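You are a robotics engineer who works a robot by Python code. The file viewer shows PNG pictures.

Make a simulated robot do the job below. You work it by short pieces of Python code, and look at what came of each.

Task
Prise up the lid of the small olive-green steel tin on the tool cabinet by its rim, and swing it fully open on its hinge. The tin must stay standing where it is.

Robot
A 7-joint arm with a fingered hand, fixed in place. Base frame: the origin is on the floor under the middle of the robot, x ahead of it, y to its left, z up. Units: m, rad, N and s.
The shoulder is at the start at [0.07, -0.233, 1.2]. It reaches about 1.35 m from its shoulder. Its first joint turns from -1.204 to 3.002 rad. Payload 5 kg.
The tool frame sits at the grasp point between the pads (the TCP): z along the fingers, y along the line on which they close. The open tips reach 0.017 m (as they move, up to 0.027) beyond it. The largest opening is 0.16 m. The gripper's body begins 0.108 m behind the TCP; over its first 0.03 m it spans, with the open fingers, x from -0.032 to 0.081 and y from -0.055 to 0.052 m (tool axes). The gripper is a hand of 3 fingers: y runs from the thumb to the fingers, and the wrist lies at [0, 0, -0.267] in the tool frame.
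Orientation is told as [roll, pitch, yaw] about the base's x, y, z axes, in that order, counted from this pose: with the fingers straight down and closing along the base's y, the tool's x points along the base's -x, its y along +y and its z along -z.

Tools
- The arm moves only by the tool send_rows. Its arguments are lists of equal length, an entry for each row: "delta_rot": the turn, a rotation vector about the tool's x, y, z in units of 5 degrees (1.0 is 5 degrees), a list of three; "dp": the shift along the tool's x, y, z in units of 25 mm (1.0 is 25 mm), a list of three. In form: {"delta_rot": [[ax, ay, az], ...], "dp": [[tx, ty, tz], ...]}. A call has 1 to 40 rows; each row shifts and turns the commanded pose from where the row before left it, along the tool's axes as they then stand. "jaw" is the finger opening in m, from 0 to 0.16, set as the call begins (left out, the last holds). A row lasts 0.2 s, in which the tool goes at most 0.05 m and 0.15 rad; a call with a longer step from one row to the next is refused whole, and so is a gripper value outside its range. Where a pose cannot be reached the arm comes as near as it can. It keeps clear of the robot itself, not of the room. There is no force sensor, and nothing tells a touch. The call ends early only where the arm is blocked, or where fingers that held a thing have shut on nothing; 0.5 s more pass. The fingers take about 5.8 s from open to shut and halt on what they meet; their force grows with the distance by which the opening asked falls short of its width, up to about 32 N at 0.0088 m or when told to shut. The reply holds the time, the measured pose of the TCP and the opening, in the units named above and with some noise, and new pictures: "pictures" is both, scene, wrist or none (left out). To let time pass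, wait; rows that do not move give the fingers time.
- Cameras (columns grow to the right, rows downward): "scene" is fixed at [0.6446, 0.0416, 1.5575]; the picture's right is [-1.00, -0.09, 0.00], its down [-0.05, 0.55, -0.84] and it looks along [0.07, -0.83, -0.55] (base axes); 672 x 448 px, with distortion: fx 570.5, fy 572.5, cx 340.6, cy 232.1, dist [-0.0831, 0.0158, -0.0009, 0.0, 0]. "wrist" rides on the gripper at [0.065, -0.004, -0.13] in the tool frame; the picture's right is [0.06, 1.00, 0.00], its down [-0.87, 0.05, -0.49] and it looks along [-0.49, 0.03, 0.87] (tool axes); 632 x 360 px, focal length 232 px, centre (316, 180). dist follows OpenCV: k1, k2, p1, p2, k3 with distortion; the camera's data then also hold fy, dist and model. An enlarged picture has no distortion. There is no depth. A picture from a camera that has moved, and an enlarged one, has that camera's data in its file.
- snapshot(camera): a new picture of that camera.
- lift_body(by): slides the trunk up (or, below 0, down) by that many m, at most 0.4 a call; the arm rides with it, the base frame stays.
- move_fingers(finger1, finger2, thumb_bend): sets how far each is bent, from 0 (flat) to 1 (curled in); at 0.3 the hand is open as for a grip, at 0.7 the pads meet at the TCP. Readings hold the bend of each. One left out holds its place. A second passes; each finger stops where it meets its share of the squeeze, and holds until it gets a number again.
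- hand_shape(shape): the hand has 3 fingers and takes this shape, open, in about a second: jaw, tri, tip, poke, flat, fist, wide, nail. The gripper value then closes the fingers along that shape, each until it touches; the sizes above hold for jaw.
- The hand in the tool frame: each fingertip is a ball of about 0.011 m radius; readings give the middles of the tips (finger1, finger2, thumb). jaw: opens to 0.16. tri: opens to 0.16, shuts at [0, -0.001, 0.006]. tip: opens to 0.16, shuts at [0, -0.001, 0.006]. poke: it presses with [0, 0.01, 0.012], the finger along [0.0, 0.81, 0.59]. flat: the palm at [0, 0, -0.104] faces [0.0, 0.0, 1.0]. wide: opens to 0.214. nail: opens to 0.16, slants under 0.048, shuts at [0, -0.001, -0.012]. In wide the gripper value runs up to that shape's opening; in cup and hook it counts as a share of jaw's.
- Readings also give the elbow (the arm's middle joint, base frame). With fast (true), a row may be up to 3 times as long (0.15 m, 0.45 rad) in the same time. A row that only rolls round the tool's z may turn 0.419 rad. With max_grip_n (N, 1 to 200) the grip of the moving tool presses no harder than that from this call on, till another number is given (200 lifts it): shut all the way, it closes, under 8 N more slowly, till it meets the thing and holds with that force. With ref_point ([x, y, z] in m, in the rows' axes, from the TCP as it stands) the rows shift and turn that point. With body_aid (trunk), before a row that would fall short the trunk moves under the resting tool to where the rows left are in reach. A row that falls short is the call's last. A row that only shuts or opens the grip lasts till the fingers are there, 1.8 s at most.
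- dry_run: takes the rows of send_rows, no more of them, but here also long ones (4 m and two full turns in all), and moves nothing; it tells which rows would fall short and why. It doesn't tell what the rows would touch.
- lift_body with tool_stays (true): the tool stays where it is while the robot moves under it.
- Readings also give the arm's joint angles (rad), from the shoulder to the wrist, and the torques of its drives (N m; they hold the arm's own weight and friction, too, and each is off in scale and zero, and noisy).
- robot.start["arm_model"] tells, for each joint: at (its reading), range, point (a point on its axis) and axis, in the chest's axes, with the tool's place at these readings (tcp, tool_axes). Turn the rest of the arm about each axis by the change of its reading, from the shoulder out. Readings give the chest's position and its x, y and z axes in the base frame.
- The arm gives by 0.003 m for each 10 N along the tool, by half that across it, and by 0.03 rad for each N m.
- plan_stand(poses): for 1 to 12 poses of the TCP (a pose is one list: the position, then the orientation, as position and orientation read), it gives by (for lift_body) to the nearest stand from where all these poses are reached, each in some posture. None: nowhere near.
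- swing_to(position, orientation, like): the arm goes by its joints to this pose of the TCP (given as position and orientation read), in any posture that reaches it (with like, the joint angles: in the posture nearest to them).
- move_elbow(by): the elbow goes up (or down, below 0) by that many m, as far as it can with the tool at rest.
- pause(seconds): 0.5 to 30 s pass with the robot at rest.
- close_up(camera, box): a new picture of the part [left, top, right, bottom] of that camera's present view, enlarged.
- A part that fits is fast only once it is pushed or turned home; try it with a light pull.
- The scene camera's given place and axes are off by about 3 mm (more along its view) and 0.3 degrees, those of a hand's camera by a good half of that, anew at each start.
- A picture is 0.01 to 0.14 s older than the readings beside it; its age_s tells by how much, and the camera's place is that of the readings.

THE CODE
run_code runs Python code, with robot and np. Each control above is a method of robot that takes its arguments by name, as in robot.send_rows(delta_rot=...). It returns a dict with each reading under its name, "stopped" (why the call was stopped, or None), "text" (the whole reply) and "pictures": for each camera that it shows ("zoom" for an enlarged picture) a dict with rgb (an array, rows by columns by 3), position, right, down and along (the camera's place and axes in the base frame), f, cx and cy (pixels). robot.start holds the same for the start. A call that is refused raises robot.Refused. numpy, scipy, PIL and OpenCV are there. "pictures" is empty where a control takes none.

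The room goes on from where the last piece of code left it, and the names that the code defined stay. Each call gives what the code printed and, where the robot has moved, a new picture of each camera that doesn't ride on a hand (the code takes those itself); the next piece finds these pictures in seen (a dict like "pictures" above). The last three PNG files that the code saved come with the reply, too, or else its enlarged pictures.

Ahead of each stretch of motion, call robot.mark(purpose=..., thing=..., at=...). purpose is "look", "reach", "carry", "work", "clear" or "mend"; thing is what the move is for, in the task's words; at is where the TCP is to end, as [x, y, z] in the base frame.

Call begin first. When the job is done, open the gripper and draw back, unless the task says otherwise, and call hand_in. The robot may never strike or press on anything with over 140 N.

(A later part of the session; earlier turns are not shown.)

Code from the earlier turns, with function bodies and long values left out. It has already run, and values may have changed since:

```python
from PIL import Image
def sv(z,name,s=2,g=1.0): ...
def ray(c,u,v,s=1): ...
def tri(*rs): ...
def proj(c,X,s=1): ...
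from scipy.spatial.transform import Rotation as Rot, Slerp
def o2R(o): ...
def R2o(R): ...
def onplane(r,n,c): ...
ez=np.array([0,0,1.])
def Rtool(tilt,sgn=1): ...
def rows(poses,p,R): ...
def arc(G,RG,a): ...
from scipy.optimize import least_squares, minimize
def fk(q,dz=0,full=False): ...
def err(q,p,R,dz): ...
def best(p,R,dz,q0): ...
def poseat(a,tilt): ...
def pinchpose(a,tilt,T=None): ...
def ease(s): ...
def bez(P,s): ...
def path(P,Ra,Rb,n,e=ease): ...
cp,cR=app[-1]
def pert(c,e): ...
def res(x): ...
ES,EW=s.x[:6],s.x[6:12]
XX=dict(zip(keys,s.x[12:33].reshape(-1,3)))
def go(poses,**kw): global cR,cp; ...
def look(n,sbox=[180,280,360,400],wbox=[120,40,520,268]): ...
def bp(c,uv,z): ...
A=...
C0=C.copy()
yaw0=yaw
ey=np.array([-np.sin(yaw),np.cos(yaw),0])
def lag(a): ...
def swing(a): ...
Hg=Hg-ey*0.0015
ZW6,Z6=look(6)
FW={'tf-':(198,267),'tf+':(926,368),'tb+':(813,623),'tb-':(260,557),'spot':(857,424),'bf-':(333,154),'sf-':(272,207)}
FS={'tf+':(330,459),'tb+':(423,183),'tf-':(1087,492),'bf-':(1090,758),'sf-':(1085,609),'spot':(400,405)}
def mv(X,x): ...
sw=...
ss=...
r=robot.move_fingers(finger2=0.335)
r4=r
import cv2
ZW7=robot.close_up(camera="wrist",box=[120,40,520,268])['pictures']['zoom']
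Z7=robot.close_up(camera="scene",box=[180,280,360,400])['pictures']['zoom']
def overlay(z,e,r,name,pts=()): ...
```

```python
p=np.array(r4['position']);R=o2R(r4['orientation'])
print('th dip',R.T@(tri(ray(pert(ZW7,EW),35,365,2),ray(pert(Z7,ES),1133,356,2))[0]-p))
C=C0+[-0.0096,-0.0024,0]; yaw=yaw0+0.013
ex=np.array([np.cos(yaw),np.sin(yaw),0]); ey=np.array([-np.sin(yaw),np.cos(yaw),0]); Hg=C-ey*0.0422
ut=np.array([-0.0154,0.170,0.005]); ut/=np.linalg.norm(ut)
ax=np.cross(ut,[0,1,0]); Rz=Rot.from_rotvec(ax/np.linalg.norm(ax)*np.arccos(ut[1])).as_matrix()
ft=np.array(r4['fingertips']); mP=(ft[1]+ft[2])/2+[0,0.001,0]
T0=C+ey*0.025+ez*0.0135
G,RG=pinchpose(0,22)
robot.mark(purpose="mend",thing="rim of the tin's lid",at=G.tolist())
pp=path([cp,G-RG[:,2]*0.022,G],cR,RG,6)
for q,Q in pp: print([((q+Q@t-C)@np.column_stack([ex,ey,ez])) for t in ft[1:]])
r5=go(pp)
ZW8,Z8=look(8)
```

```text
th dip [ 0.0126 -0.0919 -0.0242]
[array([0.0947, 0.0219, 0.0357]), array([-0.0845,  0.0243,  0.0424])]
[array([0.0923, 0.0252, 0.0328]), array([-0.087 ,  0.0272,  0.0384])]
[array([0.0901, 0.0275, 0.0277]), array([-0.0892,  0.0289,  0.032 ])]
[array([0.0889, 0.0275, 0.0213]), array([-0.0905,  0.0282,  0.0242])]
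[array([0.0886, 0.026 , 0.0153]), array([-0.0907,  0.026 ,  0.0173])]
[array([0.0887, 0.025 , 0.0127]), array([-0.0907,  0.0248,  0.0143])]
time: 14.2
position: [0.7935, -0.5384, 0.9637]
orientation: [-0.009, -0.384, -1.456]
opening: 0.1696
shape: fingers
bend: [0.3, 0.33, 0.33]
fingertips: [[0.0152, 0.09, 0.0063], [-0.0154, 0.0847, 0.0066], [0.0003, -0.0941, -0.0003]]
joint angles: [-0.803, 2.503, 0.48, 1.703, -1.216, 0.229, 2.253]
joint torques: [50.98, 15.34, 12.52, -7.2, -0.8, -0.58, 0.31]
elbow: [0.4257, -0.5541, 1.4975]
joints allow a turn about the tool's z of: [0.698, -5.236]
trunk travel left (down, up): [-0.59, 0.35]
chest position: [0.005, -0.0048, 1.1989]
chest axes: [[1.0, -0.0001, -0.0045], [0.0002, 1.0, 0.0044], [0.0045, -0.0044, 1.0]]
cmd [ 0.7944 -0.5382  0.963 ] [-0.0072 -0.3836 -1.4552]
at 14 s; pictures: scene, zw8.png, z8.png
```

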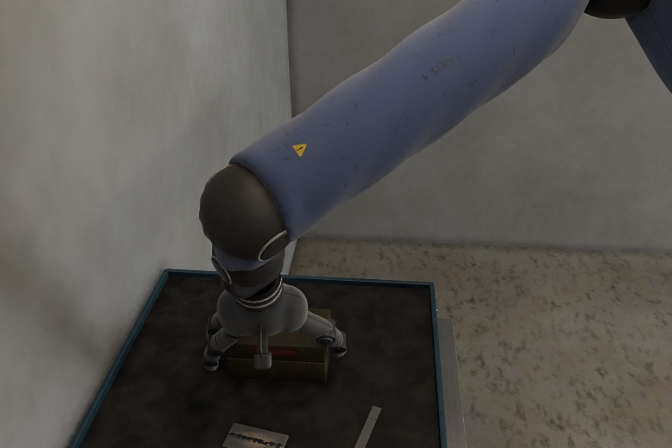

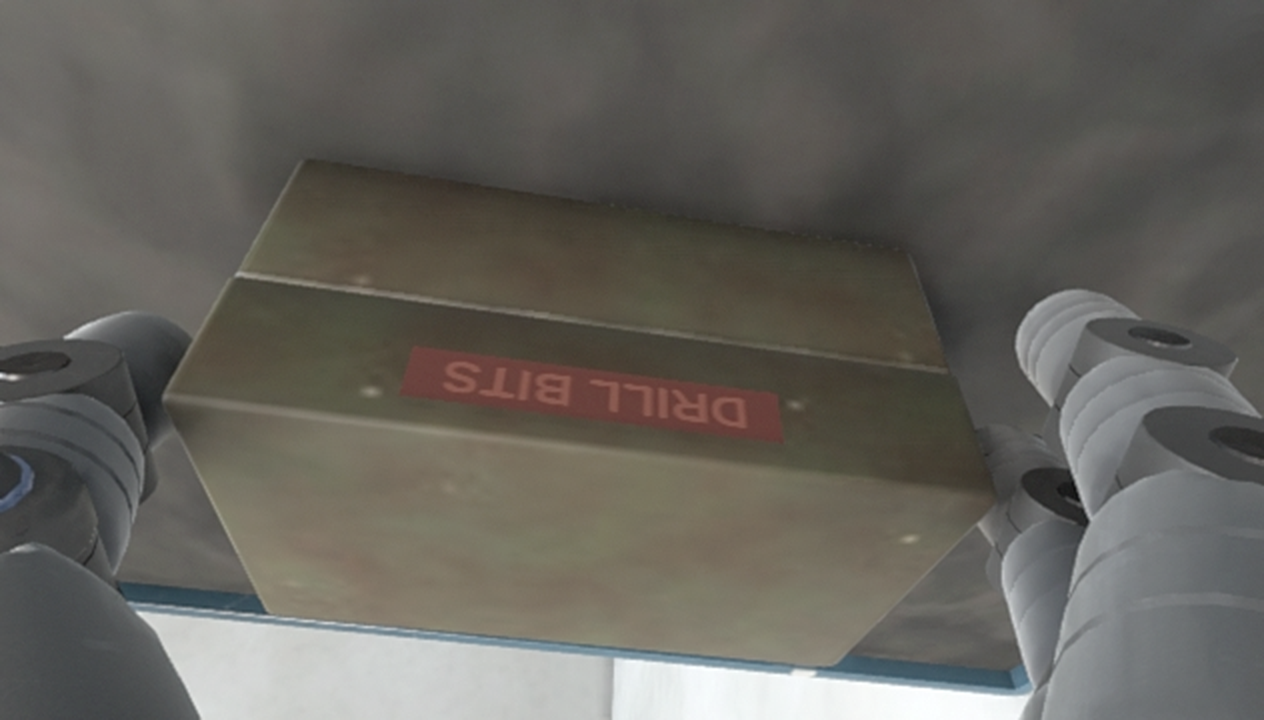

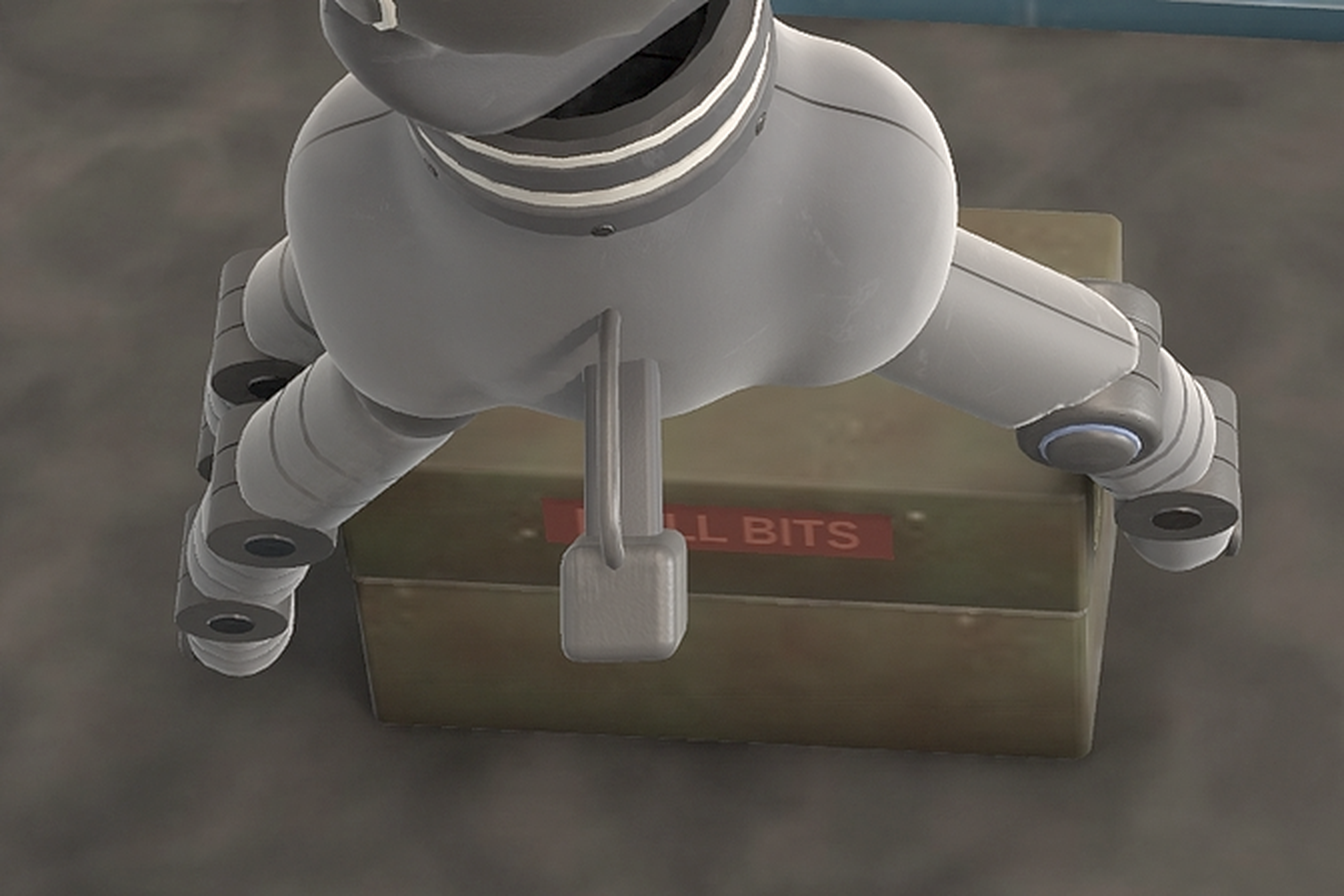

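```python
r=robot.move_fingers(finger2=0.42,thumb_bend=0.50); print(r['bend'],r['fingertips'])
r=robot.pause(seconds=1.0); print(r['text']); r6=r
ft=np.array(r['fingertips']); print(np.linalg.norm(ft[1]-ft[2]))
ZW9,Z9=look(9)
```

```text
[0.3, 0.31, 0.33] [[0.0152, 0.09, 0.0063], [-0.0147, 0.0882, 0.0042], [-0.0001, -0.0786, 0.0077]]
time: 16.4
position: [0.7929, -0.5379, 0.9657]
orientation: [-0.018, -0.383, -1.455]
opening: 0.1531
shape: fingers
bend: [0.3, 0.31, 0.33]
fingertips: [[0.0152, 0.09, 0.0063], [-0.0147, 0.0882, 0.0042], [-0.0001, -0.0786, 0.0077]]
joint angles: [-0.805, 2.508, 0.48, 1.698, -1.222, 0.237, 2.25]
joint torques: [50.21, 14.31, 11.17, -7.78, 0.38, -0.72, 0.32]
elbow: [0.4247, -0.5527, 1.4965]
trunk travel left (down, up): [-0.59, 0.35]
chest position: [0.0041, -0.0061, 1.1992]
chest axes: [[1.0, 0.0, -0.004], [0.0, 1.0, 0.0045], [0.004, -0.0045, 1.0]]
0.16747432639064413
at 16 s; pictures: scene, zw9.png, z9.png
```

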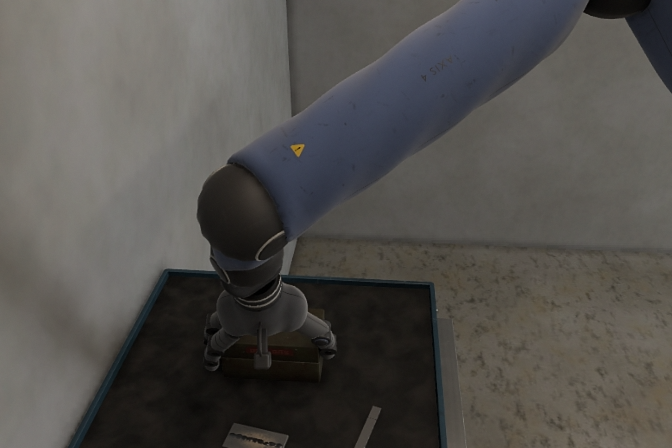

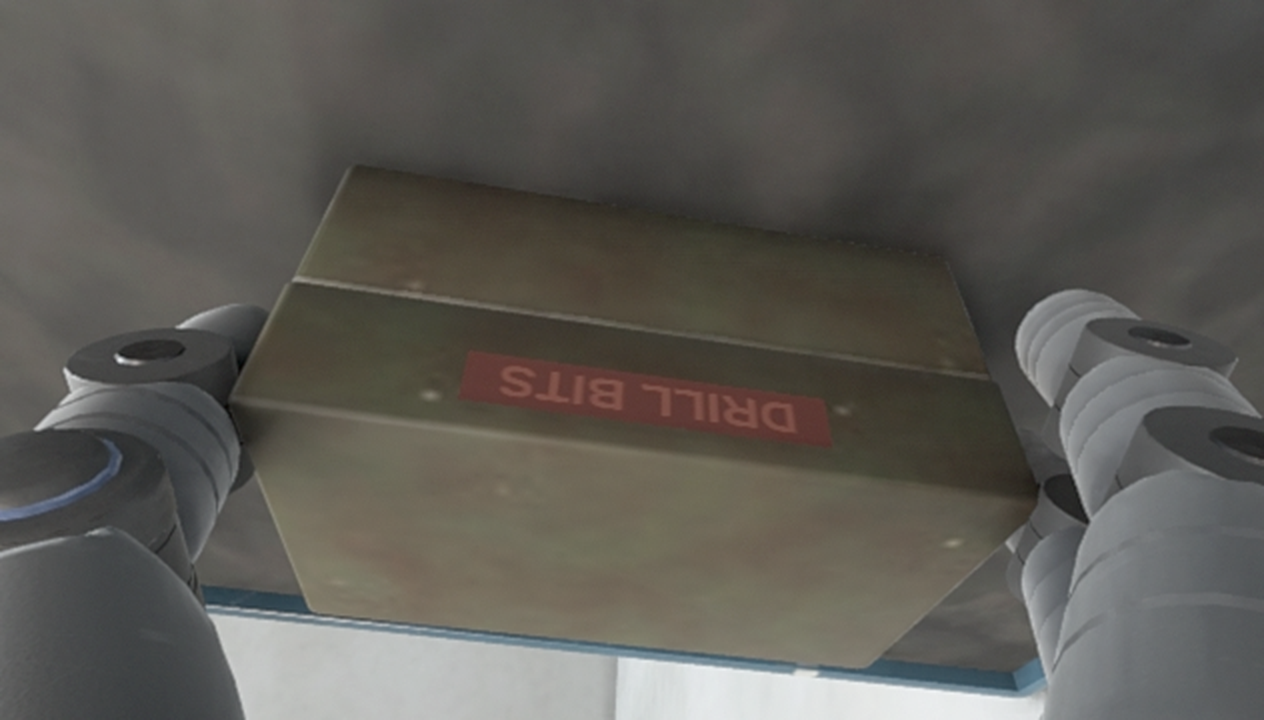

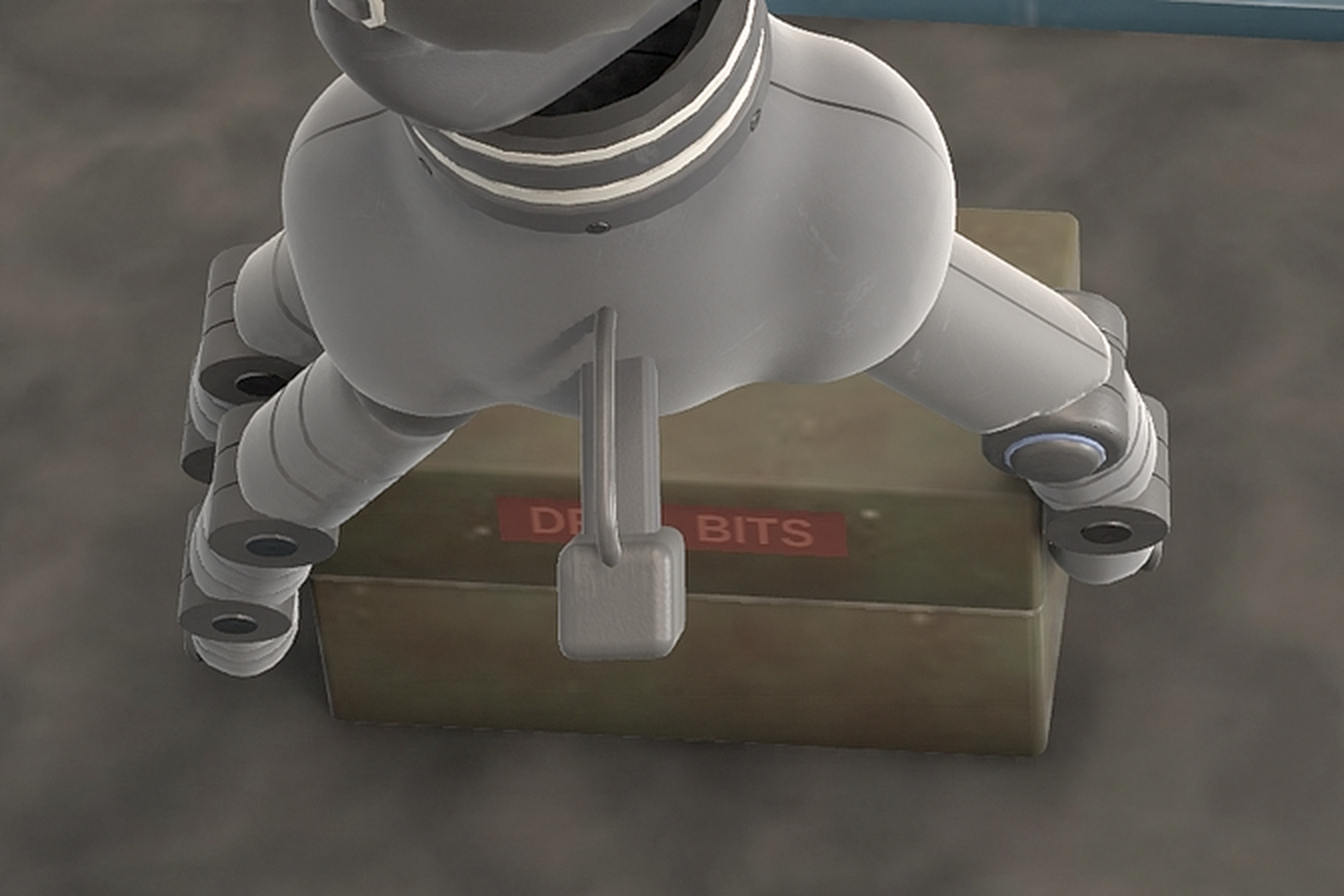

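```python
B=np.array([bp(Z9,(1045,756),0.908),bp(Z9,(1039,608),0.9495),bp(Z9,(1080,212),0.982),bp(Z9,(333,719),0.908),bp(Z9,(312,575),0.9495)])
s=least_squares(lambda x:((Rot.from_rotvec([0,0,x[2]]).apply(A-C0)+C0+[x[0],x[1],0])-B).ravel(),[0,0,0]); print(s.x,np.degrees(s.x[2]))
C=C0+[s.x[0],s.x[1],0]; yaw=yaw0+s.x[2]-0.004
ex=np.array([np.cos(yaw),np.sin(yaw),0]); ey=np.array([-np.sin(yaw),np.cos(yaw),0]); Hg=C-ey*0.0422
gp=np.array(r6['position'])+[0.0006,0,-0.001]; gR=o2R(r6['orientation'])
ft=np.array(r6['fingertips']); F2=gp+gR@ft[1]; TH=gp+gR@ft[2]; u=(F2-TH)/np.linalg.norm(F2-TH); Pm=(F2+TH)/2
print('tips in tin frame',[(x-C)@np.column_stack([ex,ey,ez]) for x in (F2,TH)])
robot.mark(purpose="work",thing="lid of the olive-green tin",at=swing(15)[0].tolist())
r7=go([swing(a) for a in (0.5,2,4.5,8,11.5,14,15)])
ZW10,Z10=look(10)
```

```text
[-0.0004 -0.0018  0.0138] 0.7935312443709724
tips in tin frame [array([0.082 , 0.0263, 0.0153]), array([-0.0853,  0.0228,  0.0094])]
time: 18.3
position: [0.7943, -0.5438, 0.9834]
orientation: [0.006, -0.13, -1.463]
opening: 0.1526
shape: fingers
bend: [0.3, 0.31, 0.33]
fingertips: [[0.0152, 0.09, 0.0063], [-0.0148, 0.0883, 0.0043], [0.0002, -0.0768, 0.0079]]
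joint angles: [-0.761, 2.389, 0.506, 1.632, -1.173, 0.41, 2.126]
joint torques: [48.93, 18.7, 14.16, -8.53, 0.24, -0.54, 0.14]
elbow: [0.3842, -0.6026, 1.4836]
joints allow a turn about the tool's z of: [0.873, -5.236]
trunk travel left (down, up): [-0.59, 0.35]
chest position: [0.0058, -0.0072, 1.2]
chest axes: [[1.0, -0.0001, -0.0042], [0.0001, 1.0, 0.0051], [0.0042, -0.0051, 1.0]]
cmd [ 0.7936 -0.5443  0.9836] [ 0.0071 -0.1355 -1.462 ]
at 18 s; pictures: scene, zw10.png, z10.png
```

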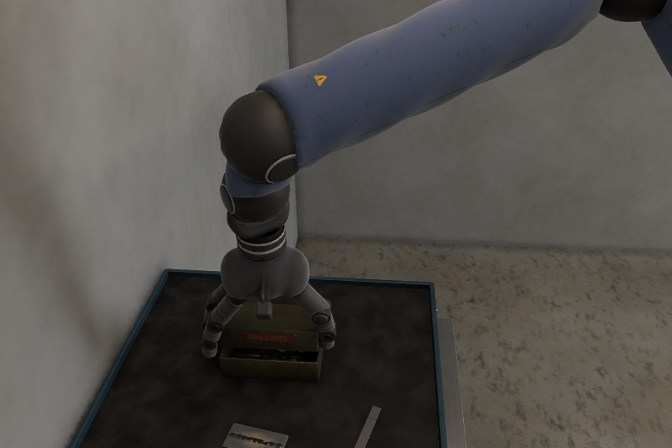

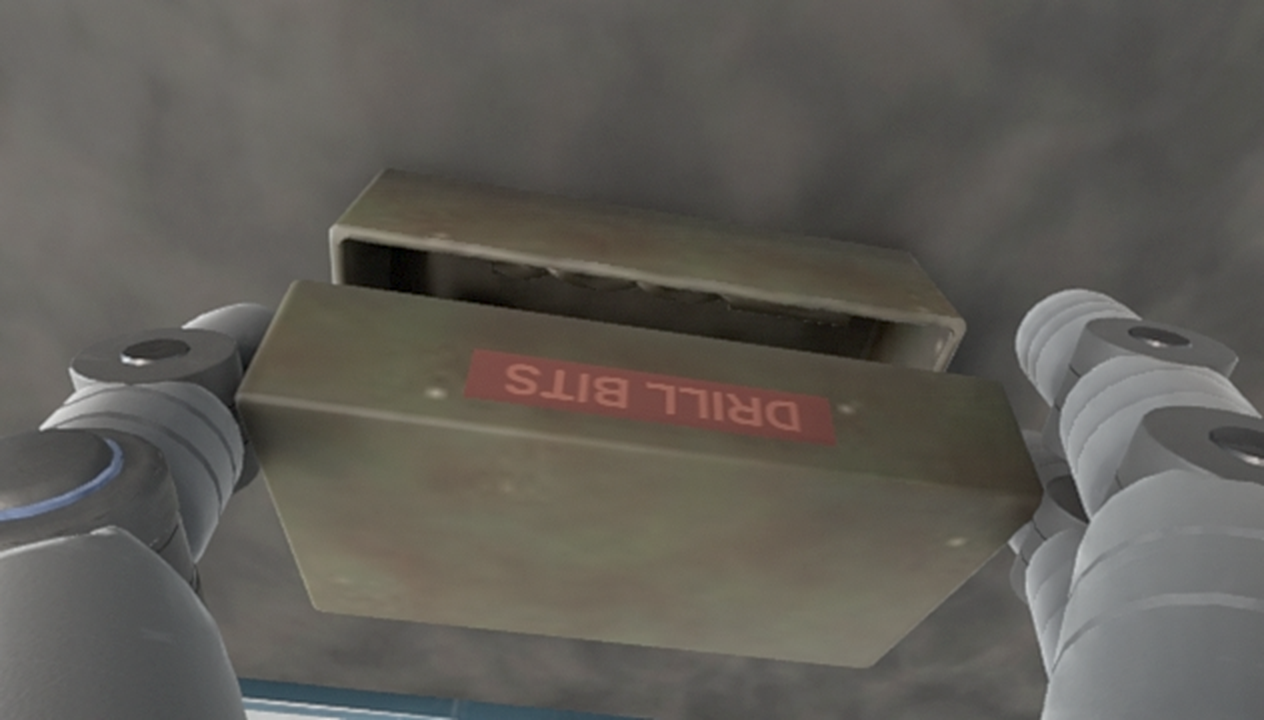

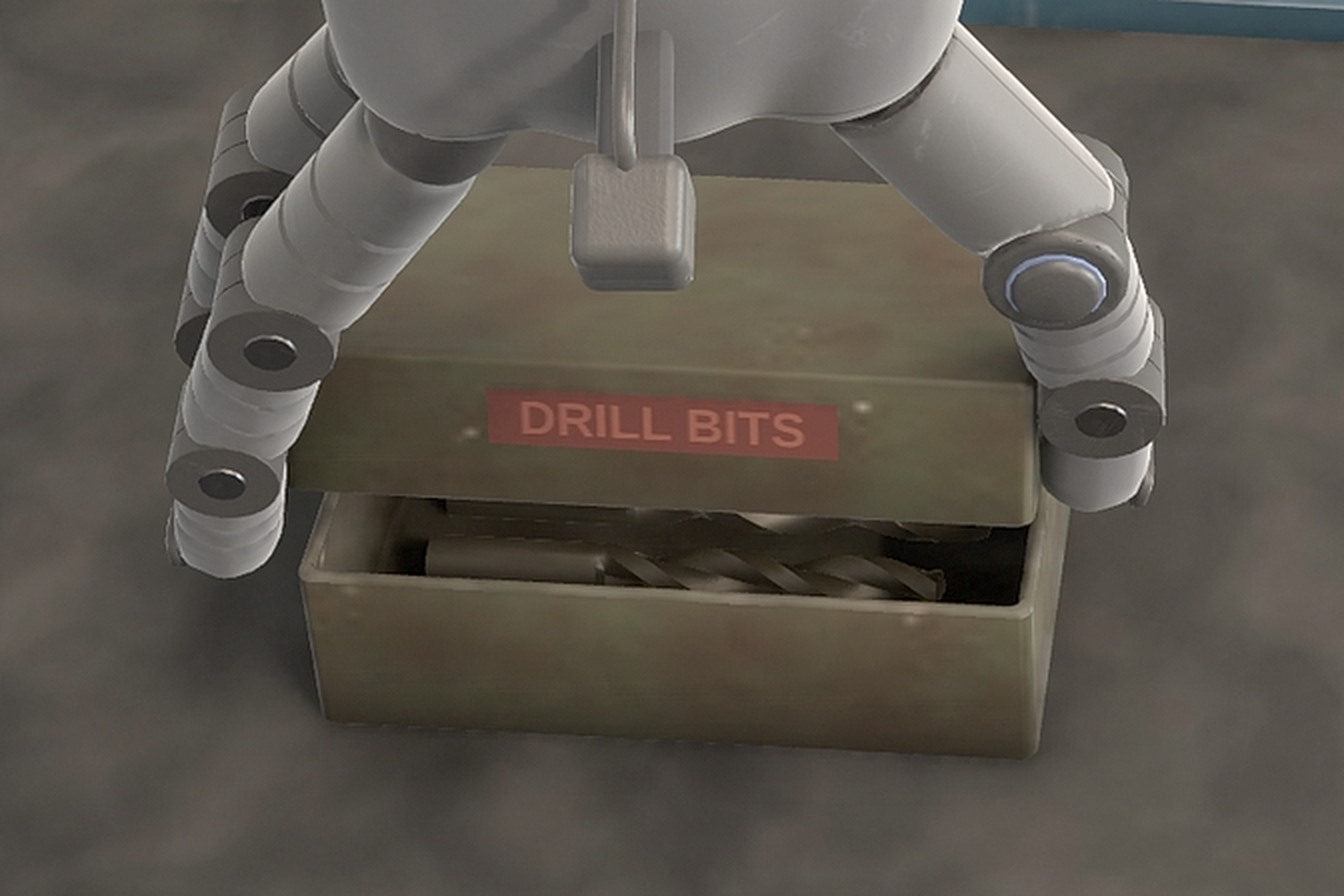

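```python
def lag(a): return a-np.interp(a,[0,20,60,90,110,130,200],[0,19,56,76,82,83,83])
angs=[15+75*ease(i/18) for i in range(1,19)]
d=robot.dry_run(**rows([swing(a) for a in angs+list(range(95,141,5))],cp,cR))['text']; print(d)
if 'every row' in d:
    robot.mark(purpose="work",thing="lid of the olive-green tin",at=swing(90)[0].tolist())
    r8=go([swing(a) for a in angs])
    ZW11,Z11=look(11)
```

```text
every row is in reach
fingertips at the last pose, as now bent (base frame): [[0.885, -0.658, 1.008], [0.885, -0.674, 0.982], [0.719, -0.67, 0.985]]
time: 22.1
position: [0.7942, -0.6264, 1.0254]
orientation: [0.134, 0.937, -1.414]
opening: 0.152
shape: fingers
bend: [0.3, 0.31, 0.33]
fingertips: [[0.015, 0.0909, 0.0059], [-0.0149, 0.0894, 0.0043], [0.0004, -0.0745, 0.0083]]
joint angles: [-0.958, 2.183, 0.485, 1.059, -1.012, 1.499, 1.702]
joint torques: [44.72, 21.84, 11.3, -6.93, 0.1, 1.02, 0.14]
elbow: [0.3639, -0.6824, 1.3665]
joints allow a turn about the tool's z of: [1.92, -6.283]
trunk travel left (down, up): [-0.59, 0.35]
chest position: [0.0054, -0.0072, 1.2]
chest axes: [[1.0, 0.0001, -0.0043], [-0.0001, 1.0, 0.0062], [0.0043, -0.0062, 1.0]]
cmd [ 0.7949 -0.6263  1.0254] [ 0.1341  0.9371 -1.4145]
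at 22 s; pictures: scene, zw11.png, z11.png
```

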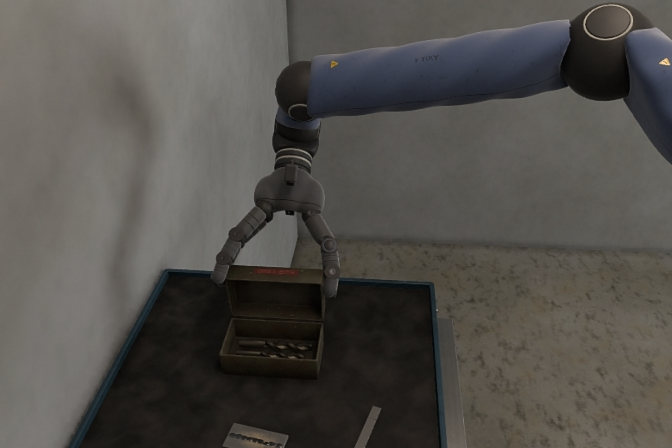

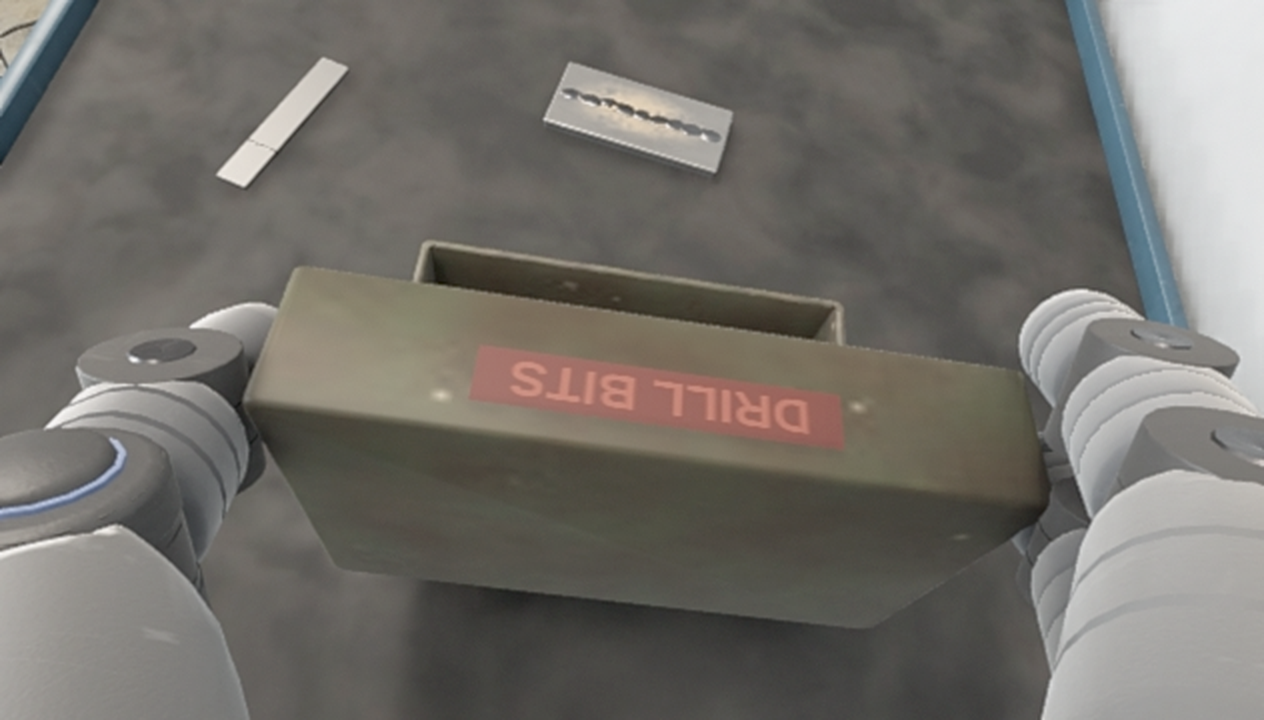

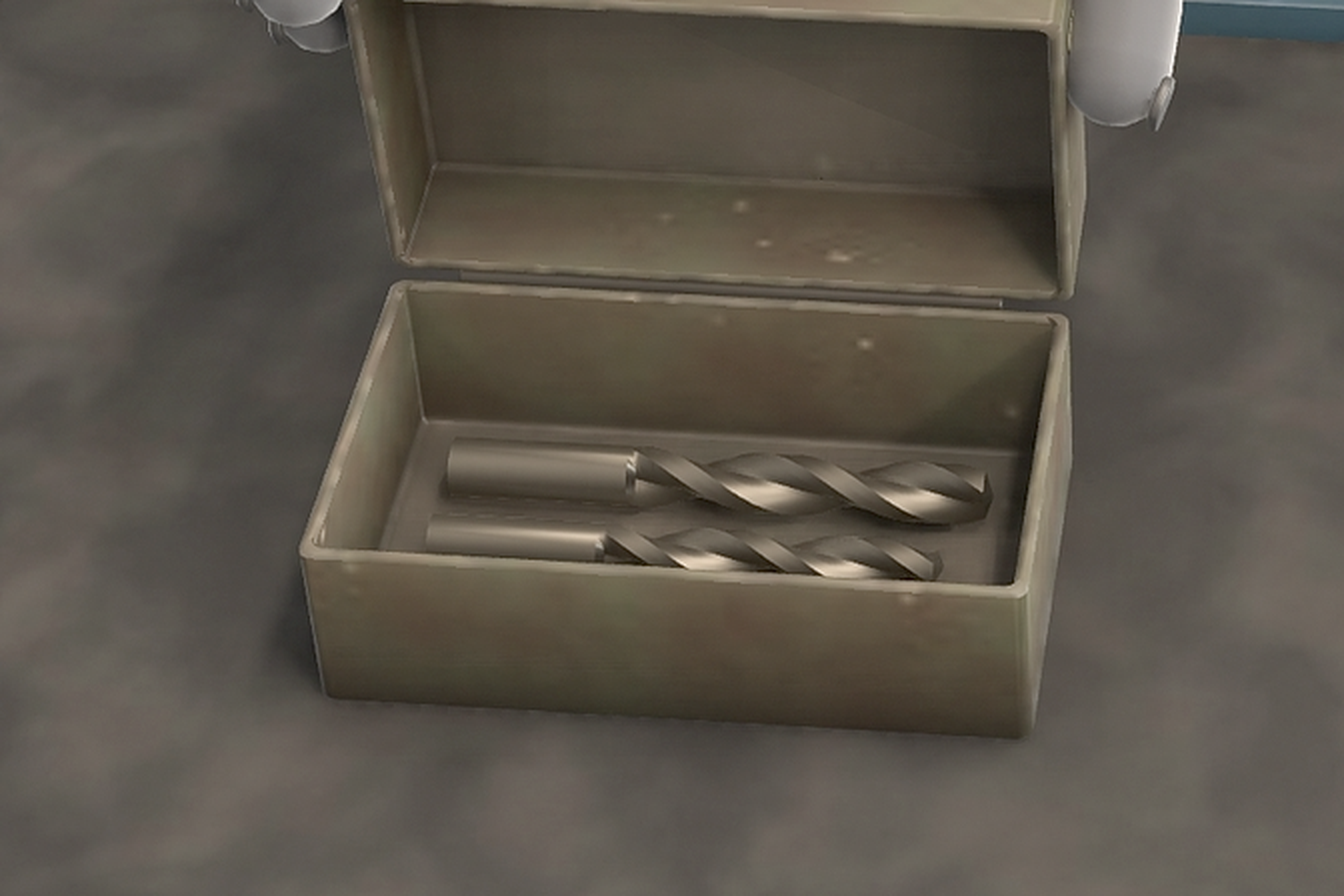

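```python
SB=[185,255,365,385]
Z12=robot.close_up(camera="scene",box=SB)['pictures']['zoom']; sv(Z12,'z12.png',2,0.7)
for nm,a,b,c,d in [('sf-',(330,225),(1032,612),(424,240),(1028,594)),('sf+',(968,319),(299,578),(843,302),(299,555))]:
    print(nm,tri(ray(pert(ZW10,EW),*a,2),ray(pert(Z10,ES),*b,2)),tri(ray(pert(ZW11,EW),*c,2),ray(pert(Z11,ES),*d,2)))
for uv in [(1028,594),(299,555),(1070,315),(392,280)]: print(bp(Z11,uv,0.9495))
for uv in [(1032,739),(327,698)]: print(bp(Z11,uv,0.908))
```

```text
sf- (array([ 0.7293, -0.5306,  0.9506]), [0.0, 0.0]) (array([ 0.7309, -0.5355,  0.9502]), [0.0003, 0.0003])
sf+ (array([ 0.8751, -0.5295,  0.9481]), [0.0001, 0.0001]) (array([ 0.8766, -0.5341,  0.95  ]), [0.0004, 0.0004])
[ 0.7308 -0.5363  0.9495]
[ 0.8763 -0.5344  0.9495]
[ 0.7316 -0.6167  0.9495]
[ 0.8779 -0.6153  0.9495]
[ 0.731  -0.5366  0.908 ]
[ 0.8758 -0.5351  0.908 ]
at 22 s; pictures: z12.png
```

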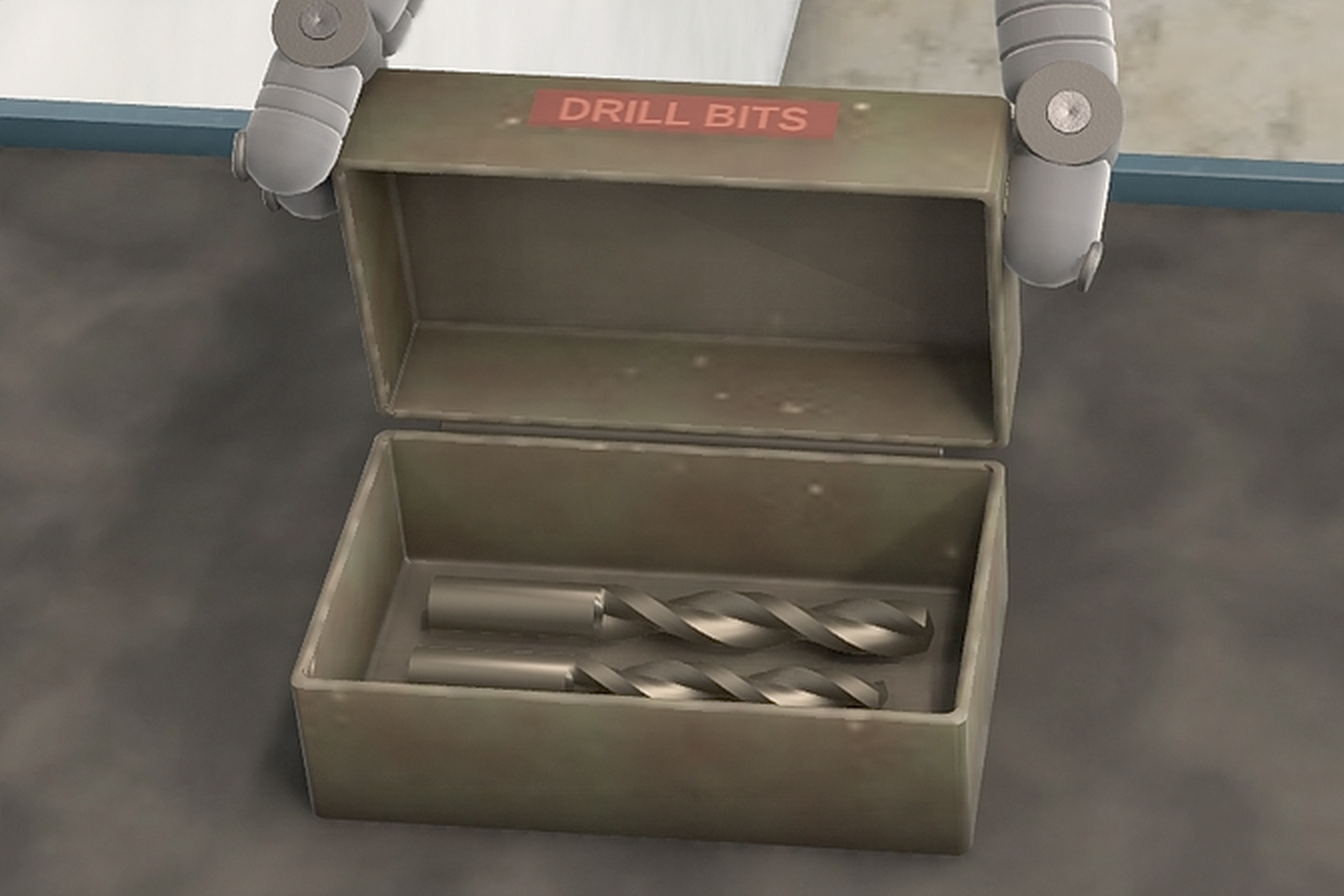

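```python
L={}
for nm,w,s_ in [('rim+',(1024,368),(334,168)),('rim-',(296,265),(1000,194)),('top-',(243,402),(1010,98)),('spotA',(441,396),(861,106)),('spotB',(857,408),(513,121))]:
    L[nm],e=tri(ray(pert(ZW11,EW),*w,2),ray(pert(Z12,ES),*s_,2)); print(nm,L[nm],e)
print('hinge',bp(Z12,(941,452),0.950),bp(Z12,(442,425),0.950))
H=(bp(Z12,(941,452),0.950)+bp(Z12,(442,425),0.950))/2
v=(L['rim+']+L['rim-'])/2-H; print(H,np.degrees(np.arctan2(v[2],v[1])),np.hypot(v[1],v[2]))
for nm,w,s_ in [('spotA',(371,391),(916,515)),('spotB',(795,406),(527,534))]:
    X,e=tri(ray(pert(ZW8,EW),*w,2),ray(pert(Z8,ES),*s_,2)); print(nm,X,e)
gp,gR=cp.copy(),cR.copy(); Hg=H.copy()
ft=np.array(r8['fingertips']); F2=gp+gR@ft[1]; TH=gp+gR@ft[2]; u=(F2-TH)/np.linalg.norm(F2-TH); Pm=(F2+TH)/2
print(gp+gR@ft[0],F2,TH)
def lag(a): return 0
print(robot.dry_run(**rows([swing(a) for a in range(1,31)],cp,cR))['text'])
```

```text
rim+ [ 0.8774 -0.6087  1.0321] [0.0009, 0.0009]
rim- [ 0.7308 -0.6104  1.0326] [0.0004, 0.0004]
top- [ 0.7316 -0.6413  1.0353] [0.0001, 0.0001]
spotA [ 0.7639 -0.6352  1.0357] [0.0003, 0.0003]
spotB [ 0.8404 -0.625   1.0344] [0.0001, 0.0001]
hinge [ 0.7467 -0.6183  0.95  ] [ 0.863  -0.6176  0.95  ]
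[ 0.8049 -0.618   0.95  ] 84.17677934543774 0.0827870943052426
spotA [ 0.751  -0.5298  0.9768] [0.0007, 0.0007]
spotB [ 0.8259 -0.5252  0.9703] [0.0011, 0.0011]
[ 0.8841 -0.6084  1.0412] [ 0.8853 -0.6272  1.0179] [ 0.7207 -0.6229  1.0149]
every row is in reach
fingertips at the last pose, as now bent (base frame): [[0.883, -0.655, 1.034], [0.885, -0.66, 1.004], [0.719, -0.656, 1.005]]
at 22 s; pictures: scene
```

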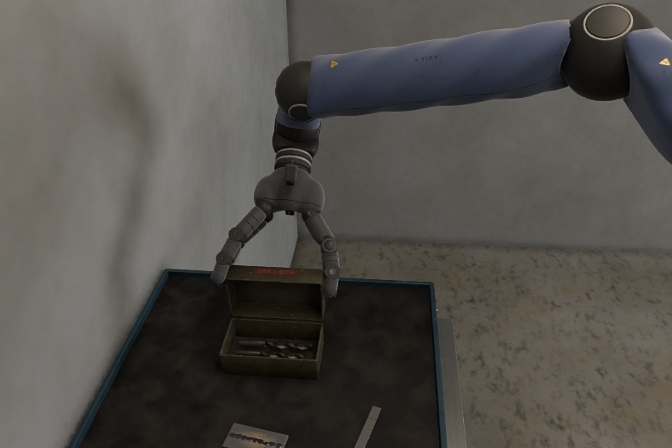

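```python
robot.mark(purpose="work",thing="lid of the olive-green tin",at=swing(17)[0].tolist())
r9=go([swing(17*ease(i/7)) for i in range(1,8)])
ZW13,Z13=look(13,SB)
def shift(Za,Zb,uv,h=22,m=30):
    x,y=int(uv[0]/2),int(uv[1]/2); a=cv2.cvtColor(Za['rgb'],cv2.COLOR_RGB2GRAY); b=cv2.cvtColor(Zb['rgb'],cv2.COLOR_RGB2GRAY)
    a=cv2.copyMakeBorder(a,60,60,60,60,cv2.BORDER_REPLICATE); b=cv2.copyMakeBorder(b,60,60,60,60,cv2.BORDER_REPLICATE); x+=60;y+=60
    t=cv2.resize(a[y-h:y+h,x-h:x+h],None,fx=4,fy=4,interpolation=cv2.INTER_CUBIC); s=cv2.resize(b[y-h-m:y+h+m,x-h-m:x+h+m],None,fx=4,fy=4,interpolation=cv2.INTER_CUBIC)
    _,v,_,l=cv2.minMaxLoc(cv2.matchTemplate(s,t,cv2.TM_CCOEFF_NORMED)); return ((np.array(l)/4-m)*2).tolist(),round(v,2)
BP={'front top-':(962,716),'front top+':(297,683),'front bot-':(965,848),'back wall spot':(815,500),'floor corner+':(408,558)}
def base(Za,Zb):
    for k,v in BP.items(): print(k,shift(Za,Zb,v))
base(Z12,Z13)
```

```text
time: 24.1
position: [0.7951, -0.6467, 1.0216]
orientation: [0.245, 1.211, -1.307]
opening: 0.1513
shape: fingers
bend: [0.29, 0.3, 0.33]
fingertips: [[0.0148, 0.0918, 0.0071], [-0.0155, 0.091, 0.0025], [0.0003, -0.074, 0.0088]]
joint angles: [-1.127, 2.098, 0.621, 0.962, -0.63, 1.737, 2.025]
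joint torques: [45.29, 16.75, 11.55, -7.48, 0.55, 1.22, 0.15]
elbow: [0.3544, -0.7052, 1.3008]
joints allow a turn about the tool's z of: [1.222, -5.236]
trunk travel left (down, up): [-0.59, 0.35]
chest position: [0.0048, -0.0077, 1.1986]
chest axes: [[1.0, 0.0, -0.0041], [0.0, 1.0, 0.0063], [0.0041, -0.0063, 1.0]]
cmd [ 0.7952 -0.648   1.0197] [ 0.257   1.2286 -1.3048]
front top- ([-5.5, -4.5], 0.99)
front top+ ([-5.5, -3.0], 0.99)
front bot- ([-5.5, -4.0], 0.98)
back wall spot ([-6.0, -3.0], 0.99)
floor corner+ ([-6.0, -2.0], 0.98)
at 24 s; pictures: scene, zw13.png, z13.png
```

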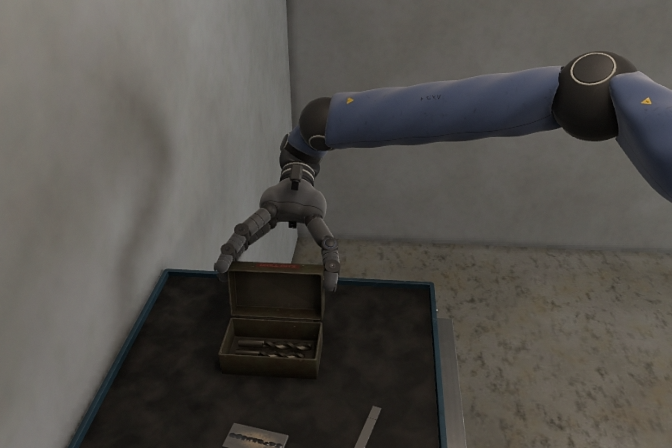

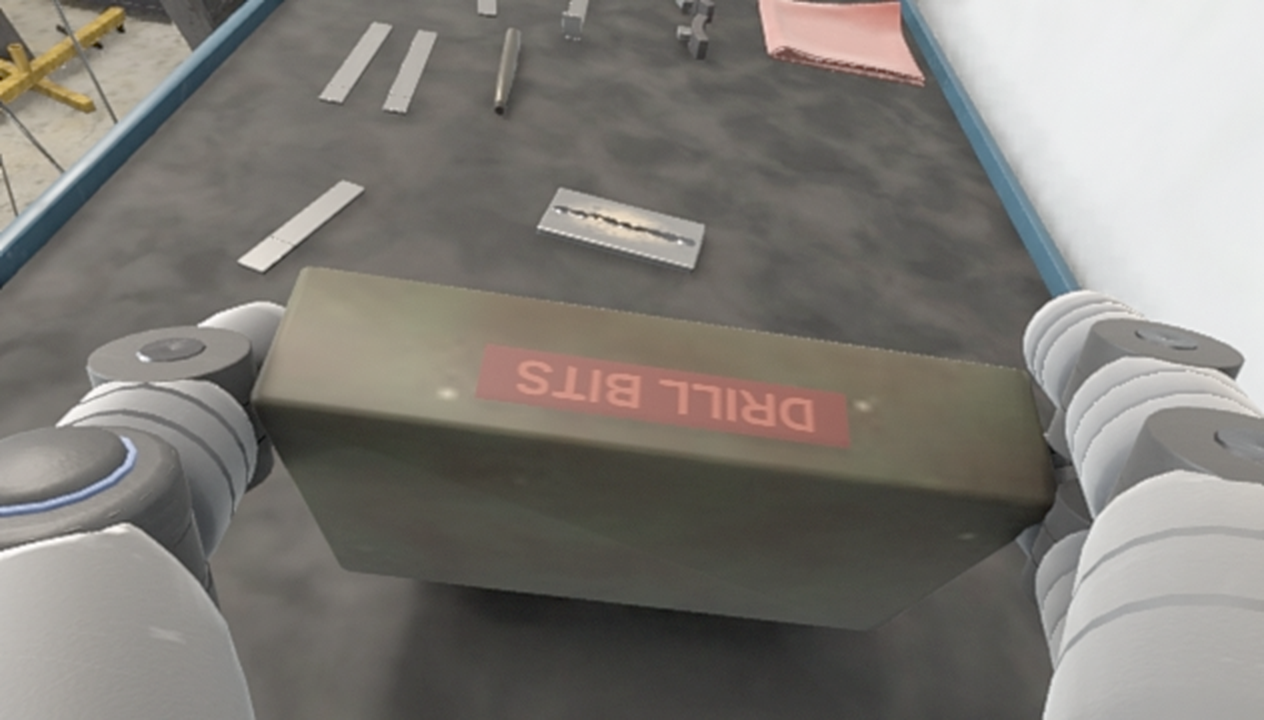

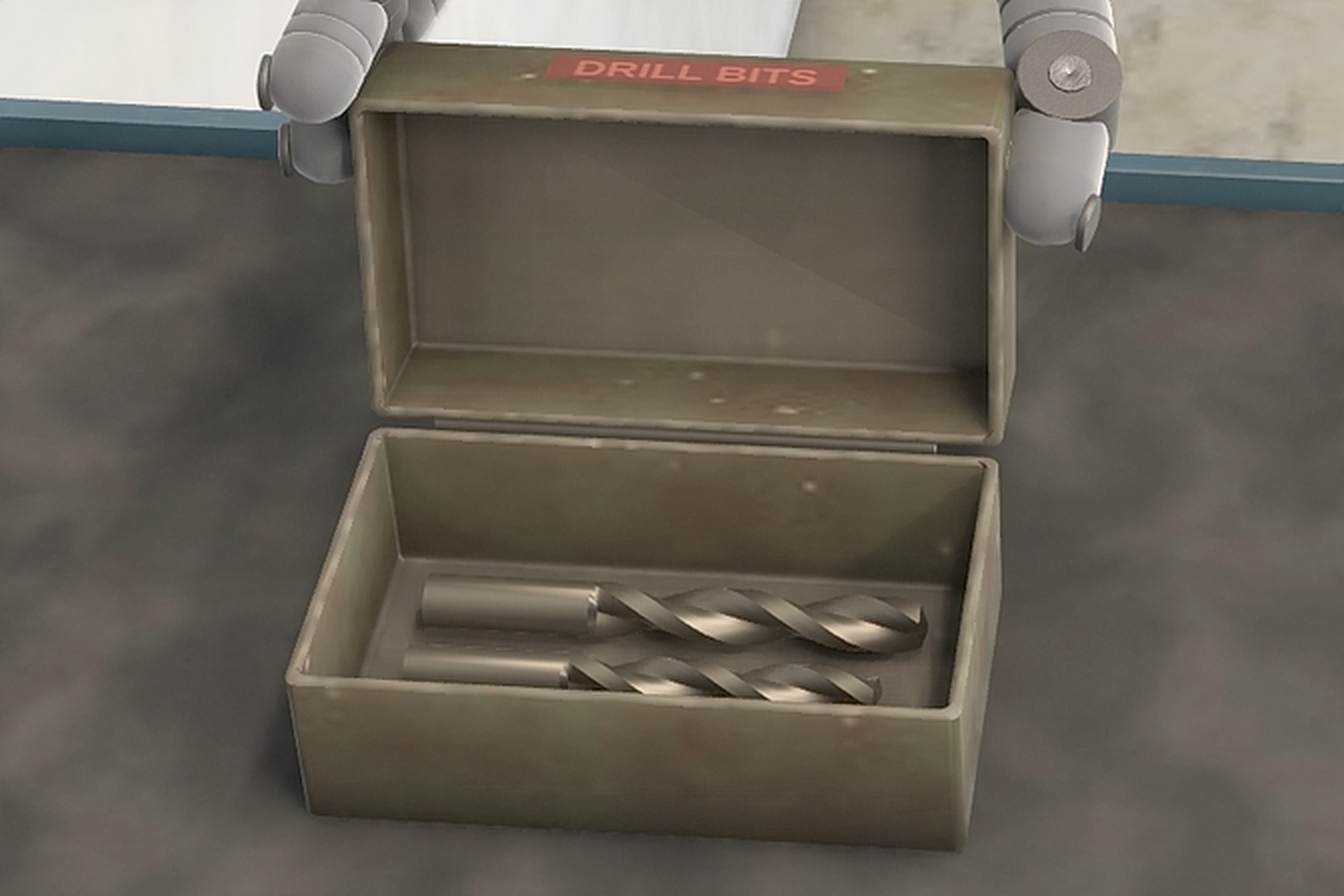

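```python
def reref(r,H):
    global gp,gR,Hg,u,Pm
    gp=0.7*np.array(r['position'])+0.3*cp; gR=Slerp([0,1],Rot.from_matrix([cR,o2R(r['orientation'])]))(0.7).as_matrix(); Hg=H.copy()
    ft=np.array(r['fingertips']); F2=gp+gR@ft[1]; TH=gp+gR@ft[2]; u=(F2-TH)/np.linalg.norm(F2-TH); Pm=(F2+TH)/2
H=(bp(Z13,(935,448),0.950)+bp(Z13,(436,423),0.950))/2
def lidang(Z,H,uvp,uvm):
    o=[]
    for uv,sx in ((uvp,0.0732),(uvm,-0.0732)):
        f=lambda a:proj(pert(Z,ES),H+ex*sx+0.0828*(ey*np.cos(a[0])+ez*np.sin(a[0])),2)-uv
        s=least_squares(f,[1.7]); o.append((round(np.degrees(s.x[0]),1),s.fun.round(1)))
    return o
print(H,lidang(Z13,H,(352,107),(1000,129)))
reref(r9,H)
ps=[swing(8*ease(i/4)) for i in range(1,5)]
d=robot.dry_run(**rows(ps+[swing(a) for a in range(10,41,2)],cp,cR))['text']; print(d)
robot.mark(purpose="work",thing="lid of the olive-green tin",at=ps[-1][0].tolist())
r10=go(ps)
ZW14,Z14=look(14,SB); base(Z13,Z14)
```

```text
[ 0.8064 -0.6189  0.95  ] [(np.float64(99.6), array([-5.5, -3. ])), (np.float64(100.5), array([-0.5, -0.1]))]
would fall short: row 2, 3, 5, 18, 19 (row 2: joint 1 at its end (1 is at the shoulder); short by 0.004 m and 0.052 rad; the last pose is in reach with the trunk moved by -0.05 m; with body_aid the robot looks for a place from which the rows are in reach)
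fingertips at the last pose, as now bent (base frame): [[0.886, -0.687, 1.012], [0.887, -0.68, 0.982], [0.721, -0.675, 0.986]]
time: 25.0
position: [0.7938, -0.6464, 1.022]
orientation: [0.253, 1.221, -1.306]
opening: 0.1511
shape: fingers
bend: [0.29, 0.3, 0.33]
fingertips: [[0.0153, 0.0908, 0.0058], [-0.0155, 0.091, 0.0025], [0.0003, -0.074, 0.0088]]
joint angles: [-1.134, 2.105, 0.623, 0.953, -0.691, 1.749, 1.965]
joint torques: [49.43, 19.21, 12.74, -7.54, 0.76, 2.16, 0.3]
elbow: [0.3572, -0.7041, 1.2996]
out of reach, approached as far as the arm can: row 2 (row 2: joint 1 at its end (1 is at the shoulder); short by 0.004 m and 0.052 rad)
joints allow a turn about the tool's z of: [1.222, -5.236]
trunk travel left (down, up): [-0.59, 0.35]
chest position: [0.0057, -0.0078, 1.1995]
chest axes: [[1.0, -0.0001, -0.0043], [0.0002, 1.0, 0.0068], [0.0043, -0.0068, 1.0]]
cmd [ 0.7953 -0.6567  1.0164] [ 0.4053  1.349  -1.1557]
front top- ([1.0, -1.0], 0.99)
front top+ ([2.5, -5.5], 0.99)
front bot- ([0.5, -2.0], 0.99)
back wall spot ([4.0, -3.0], 0.98)
floor corner+ ([5.0, -6.5], 0.99)
at 25 s; pictures: scene, zw14.png, z14.png
```

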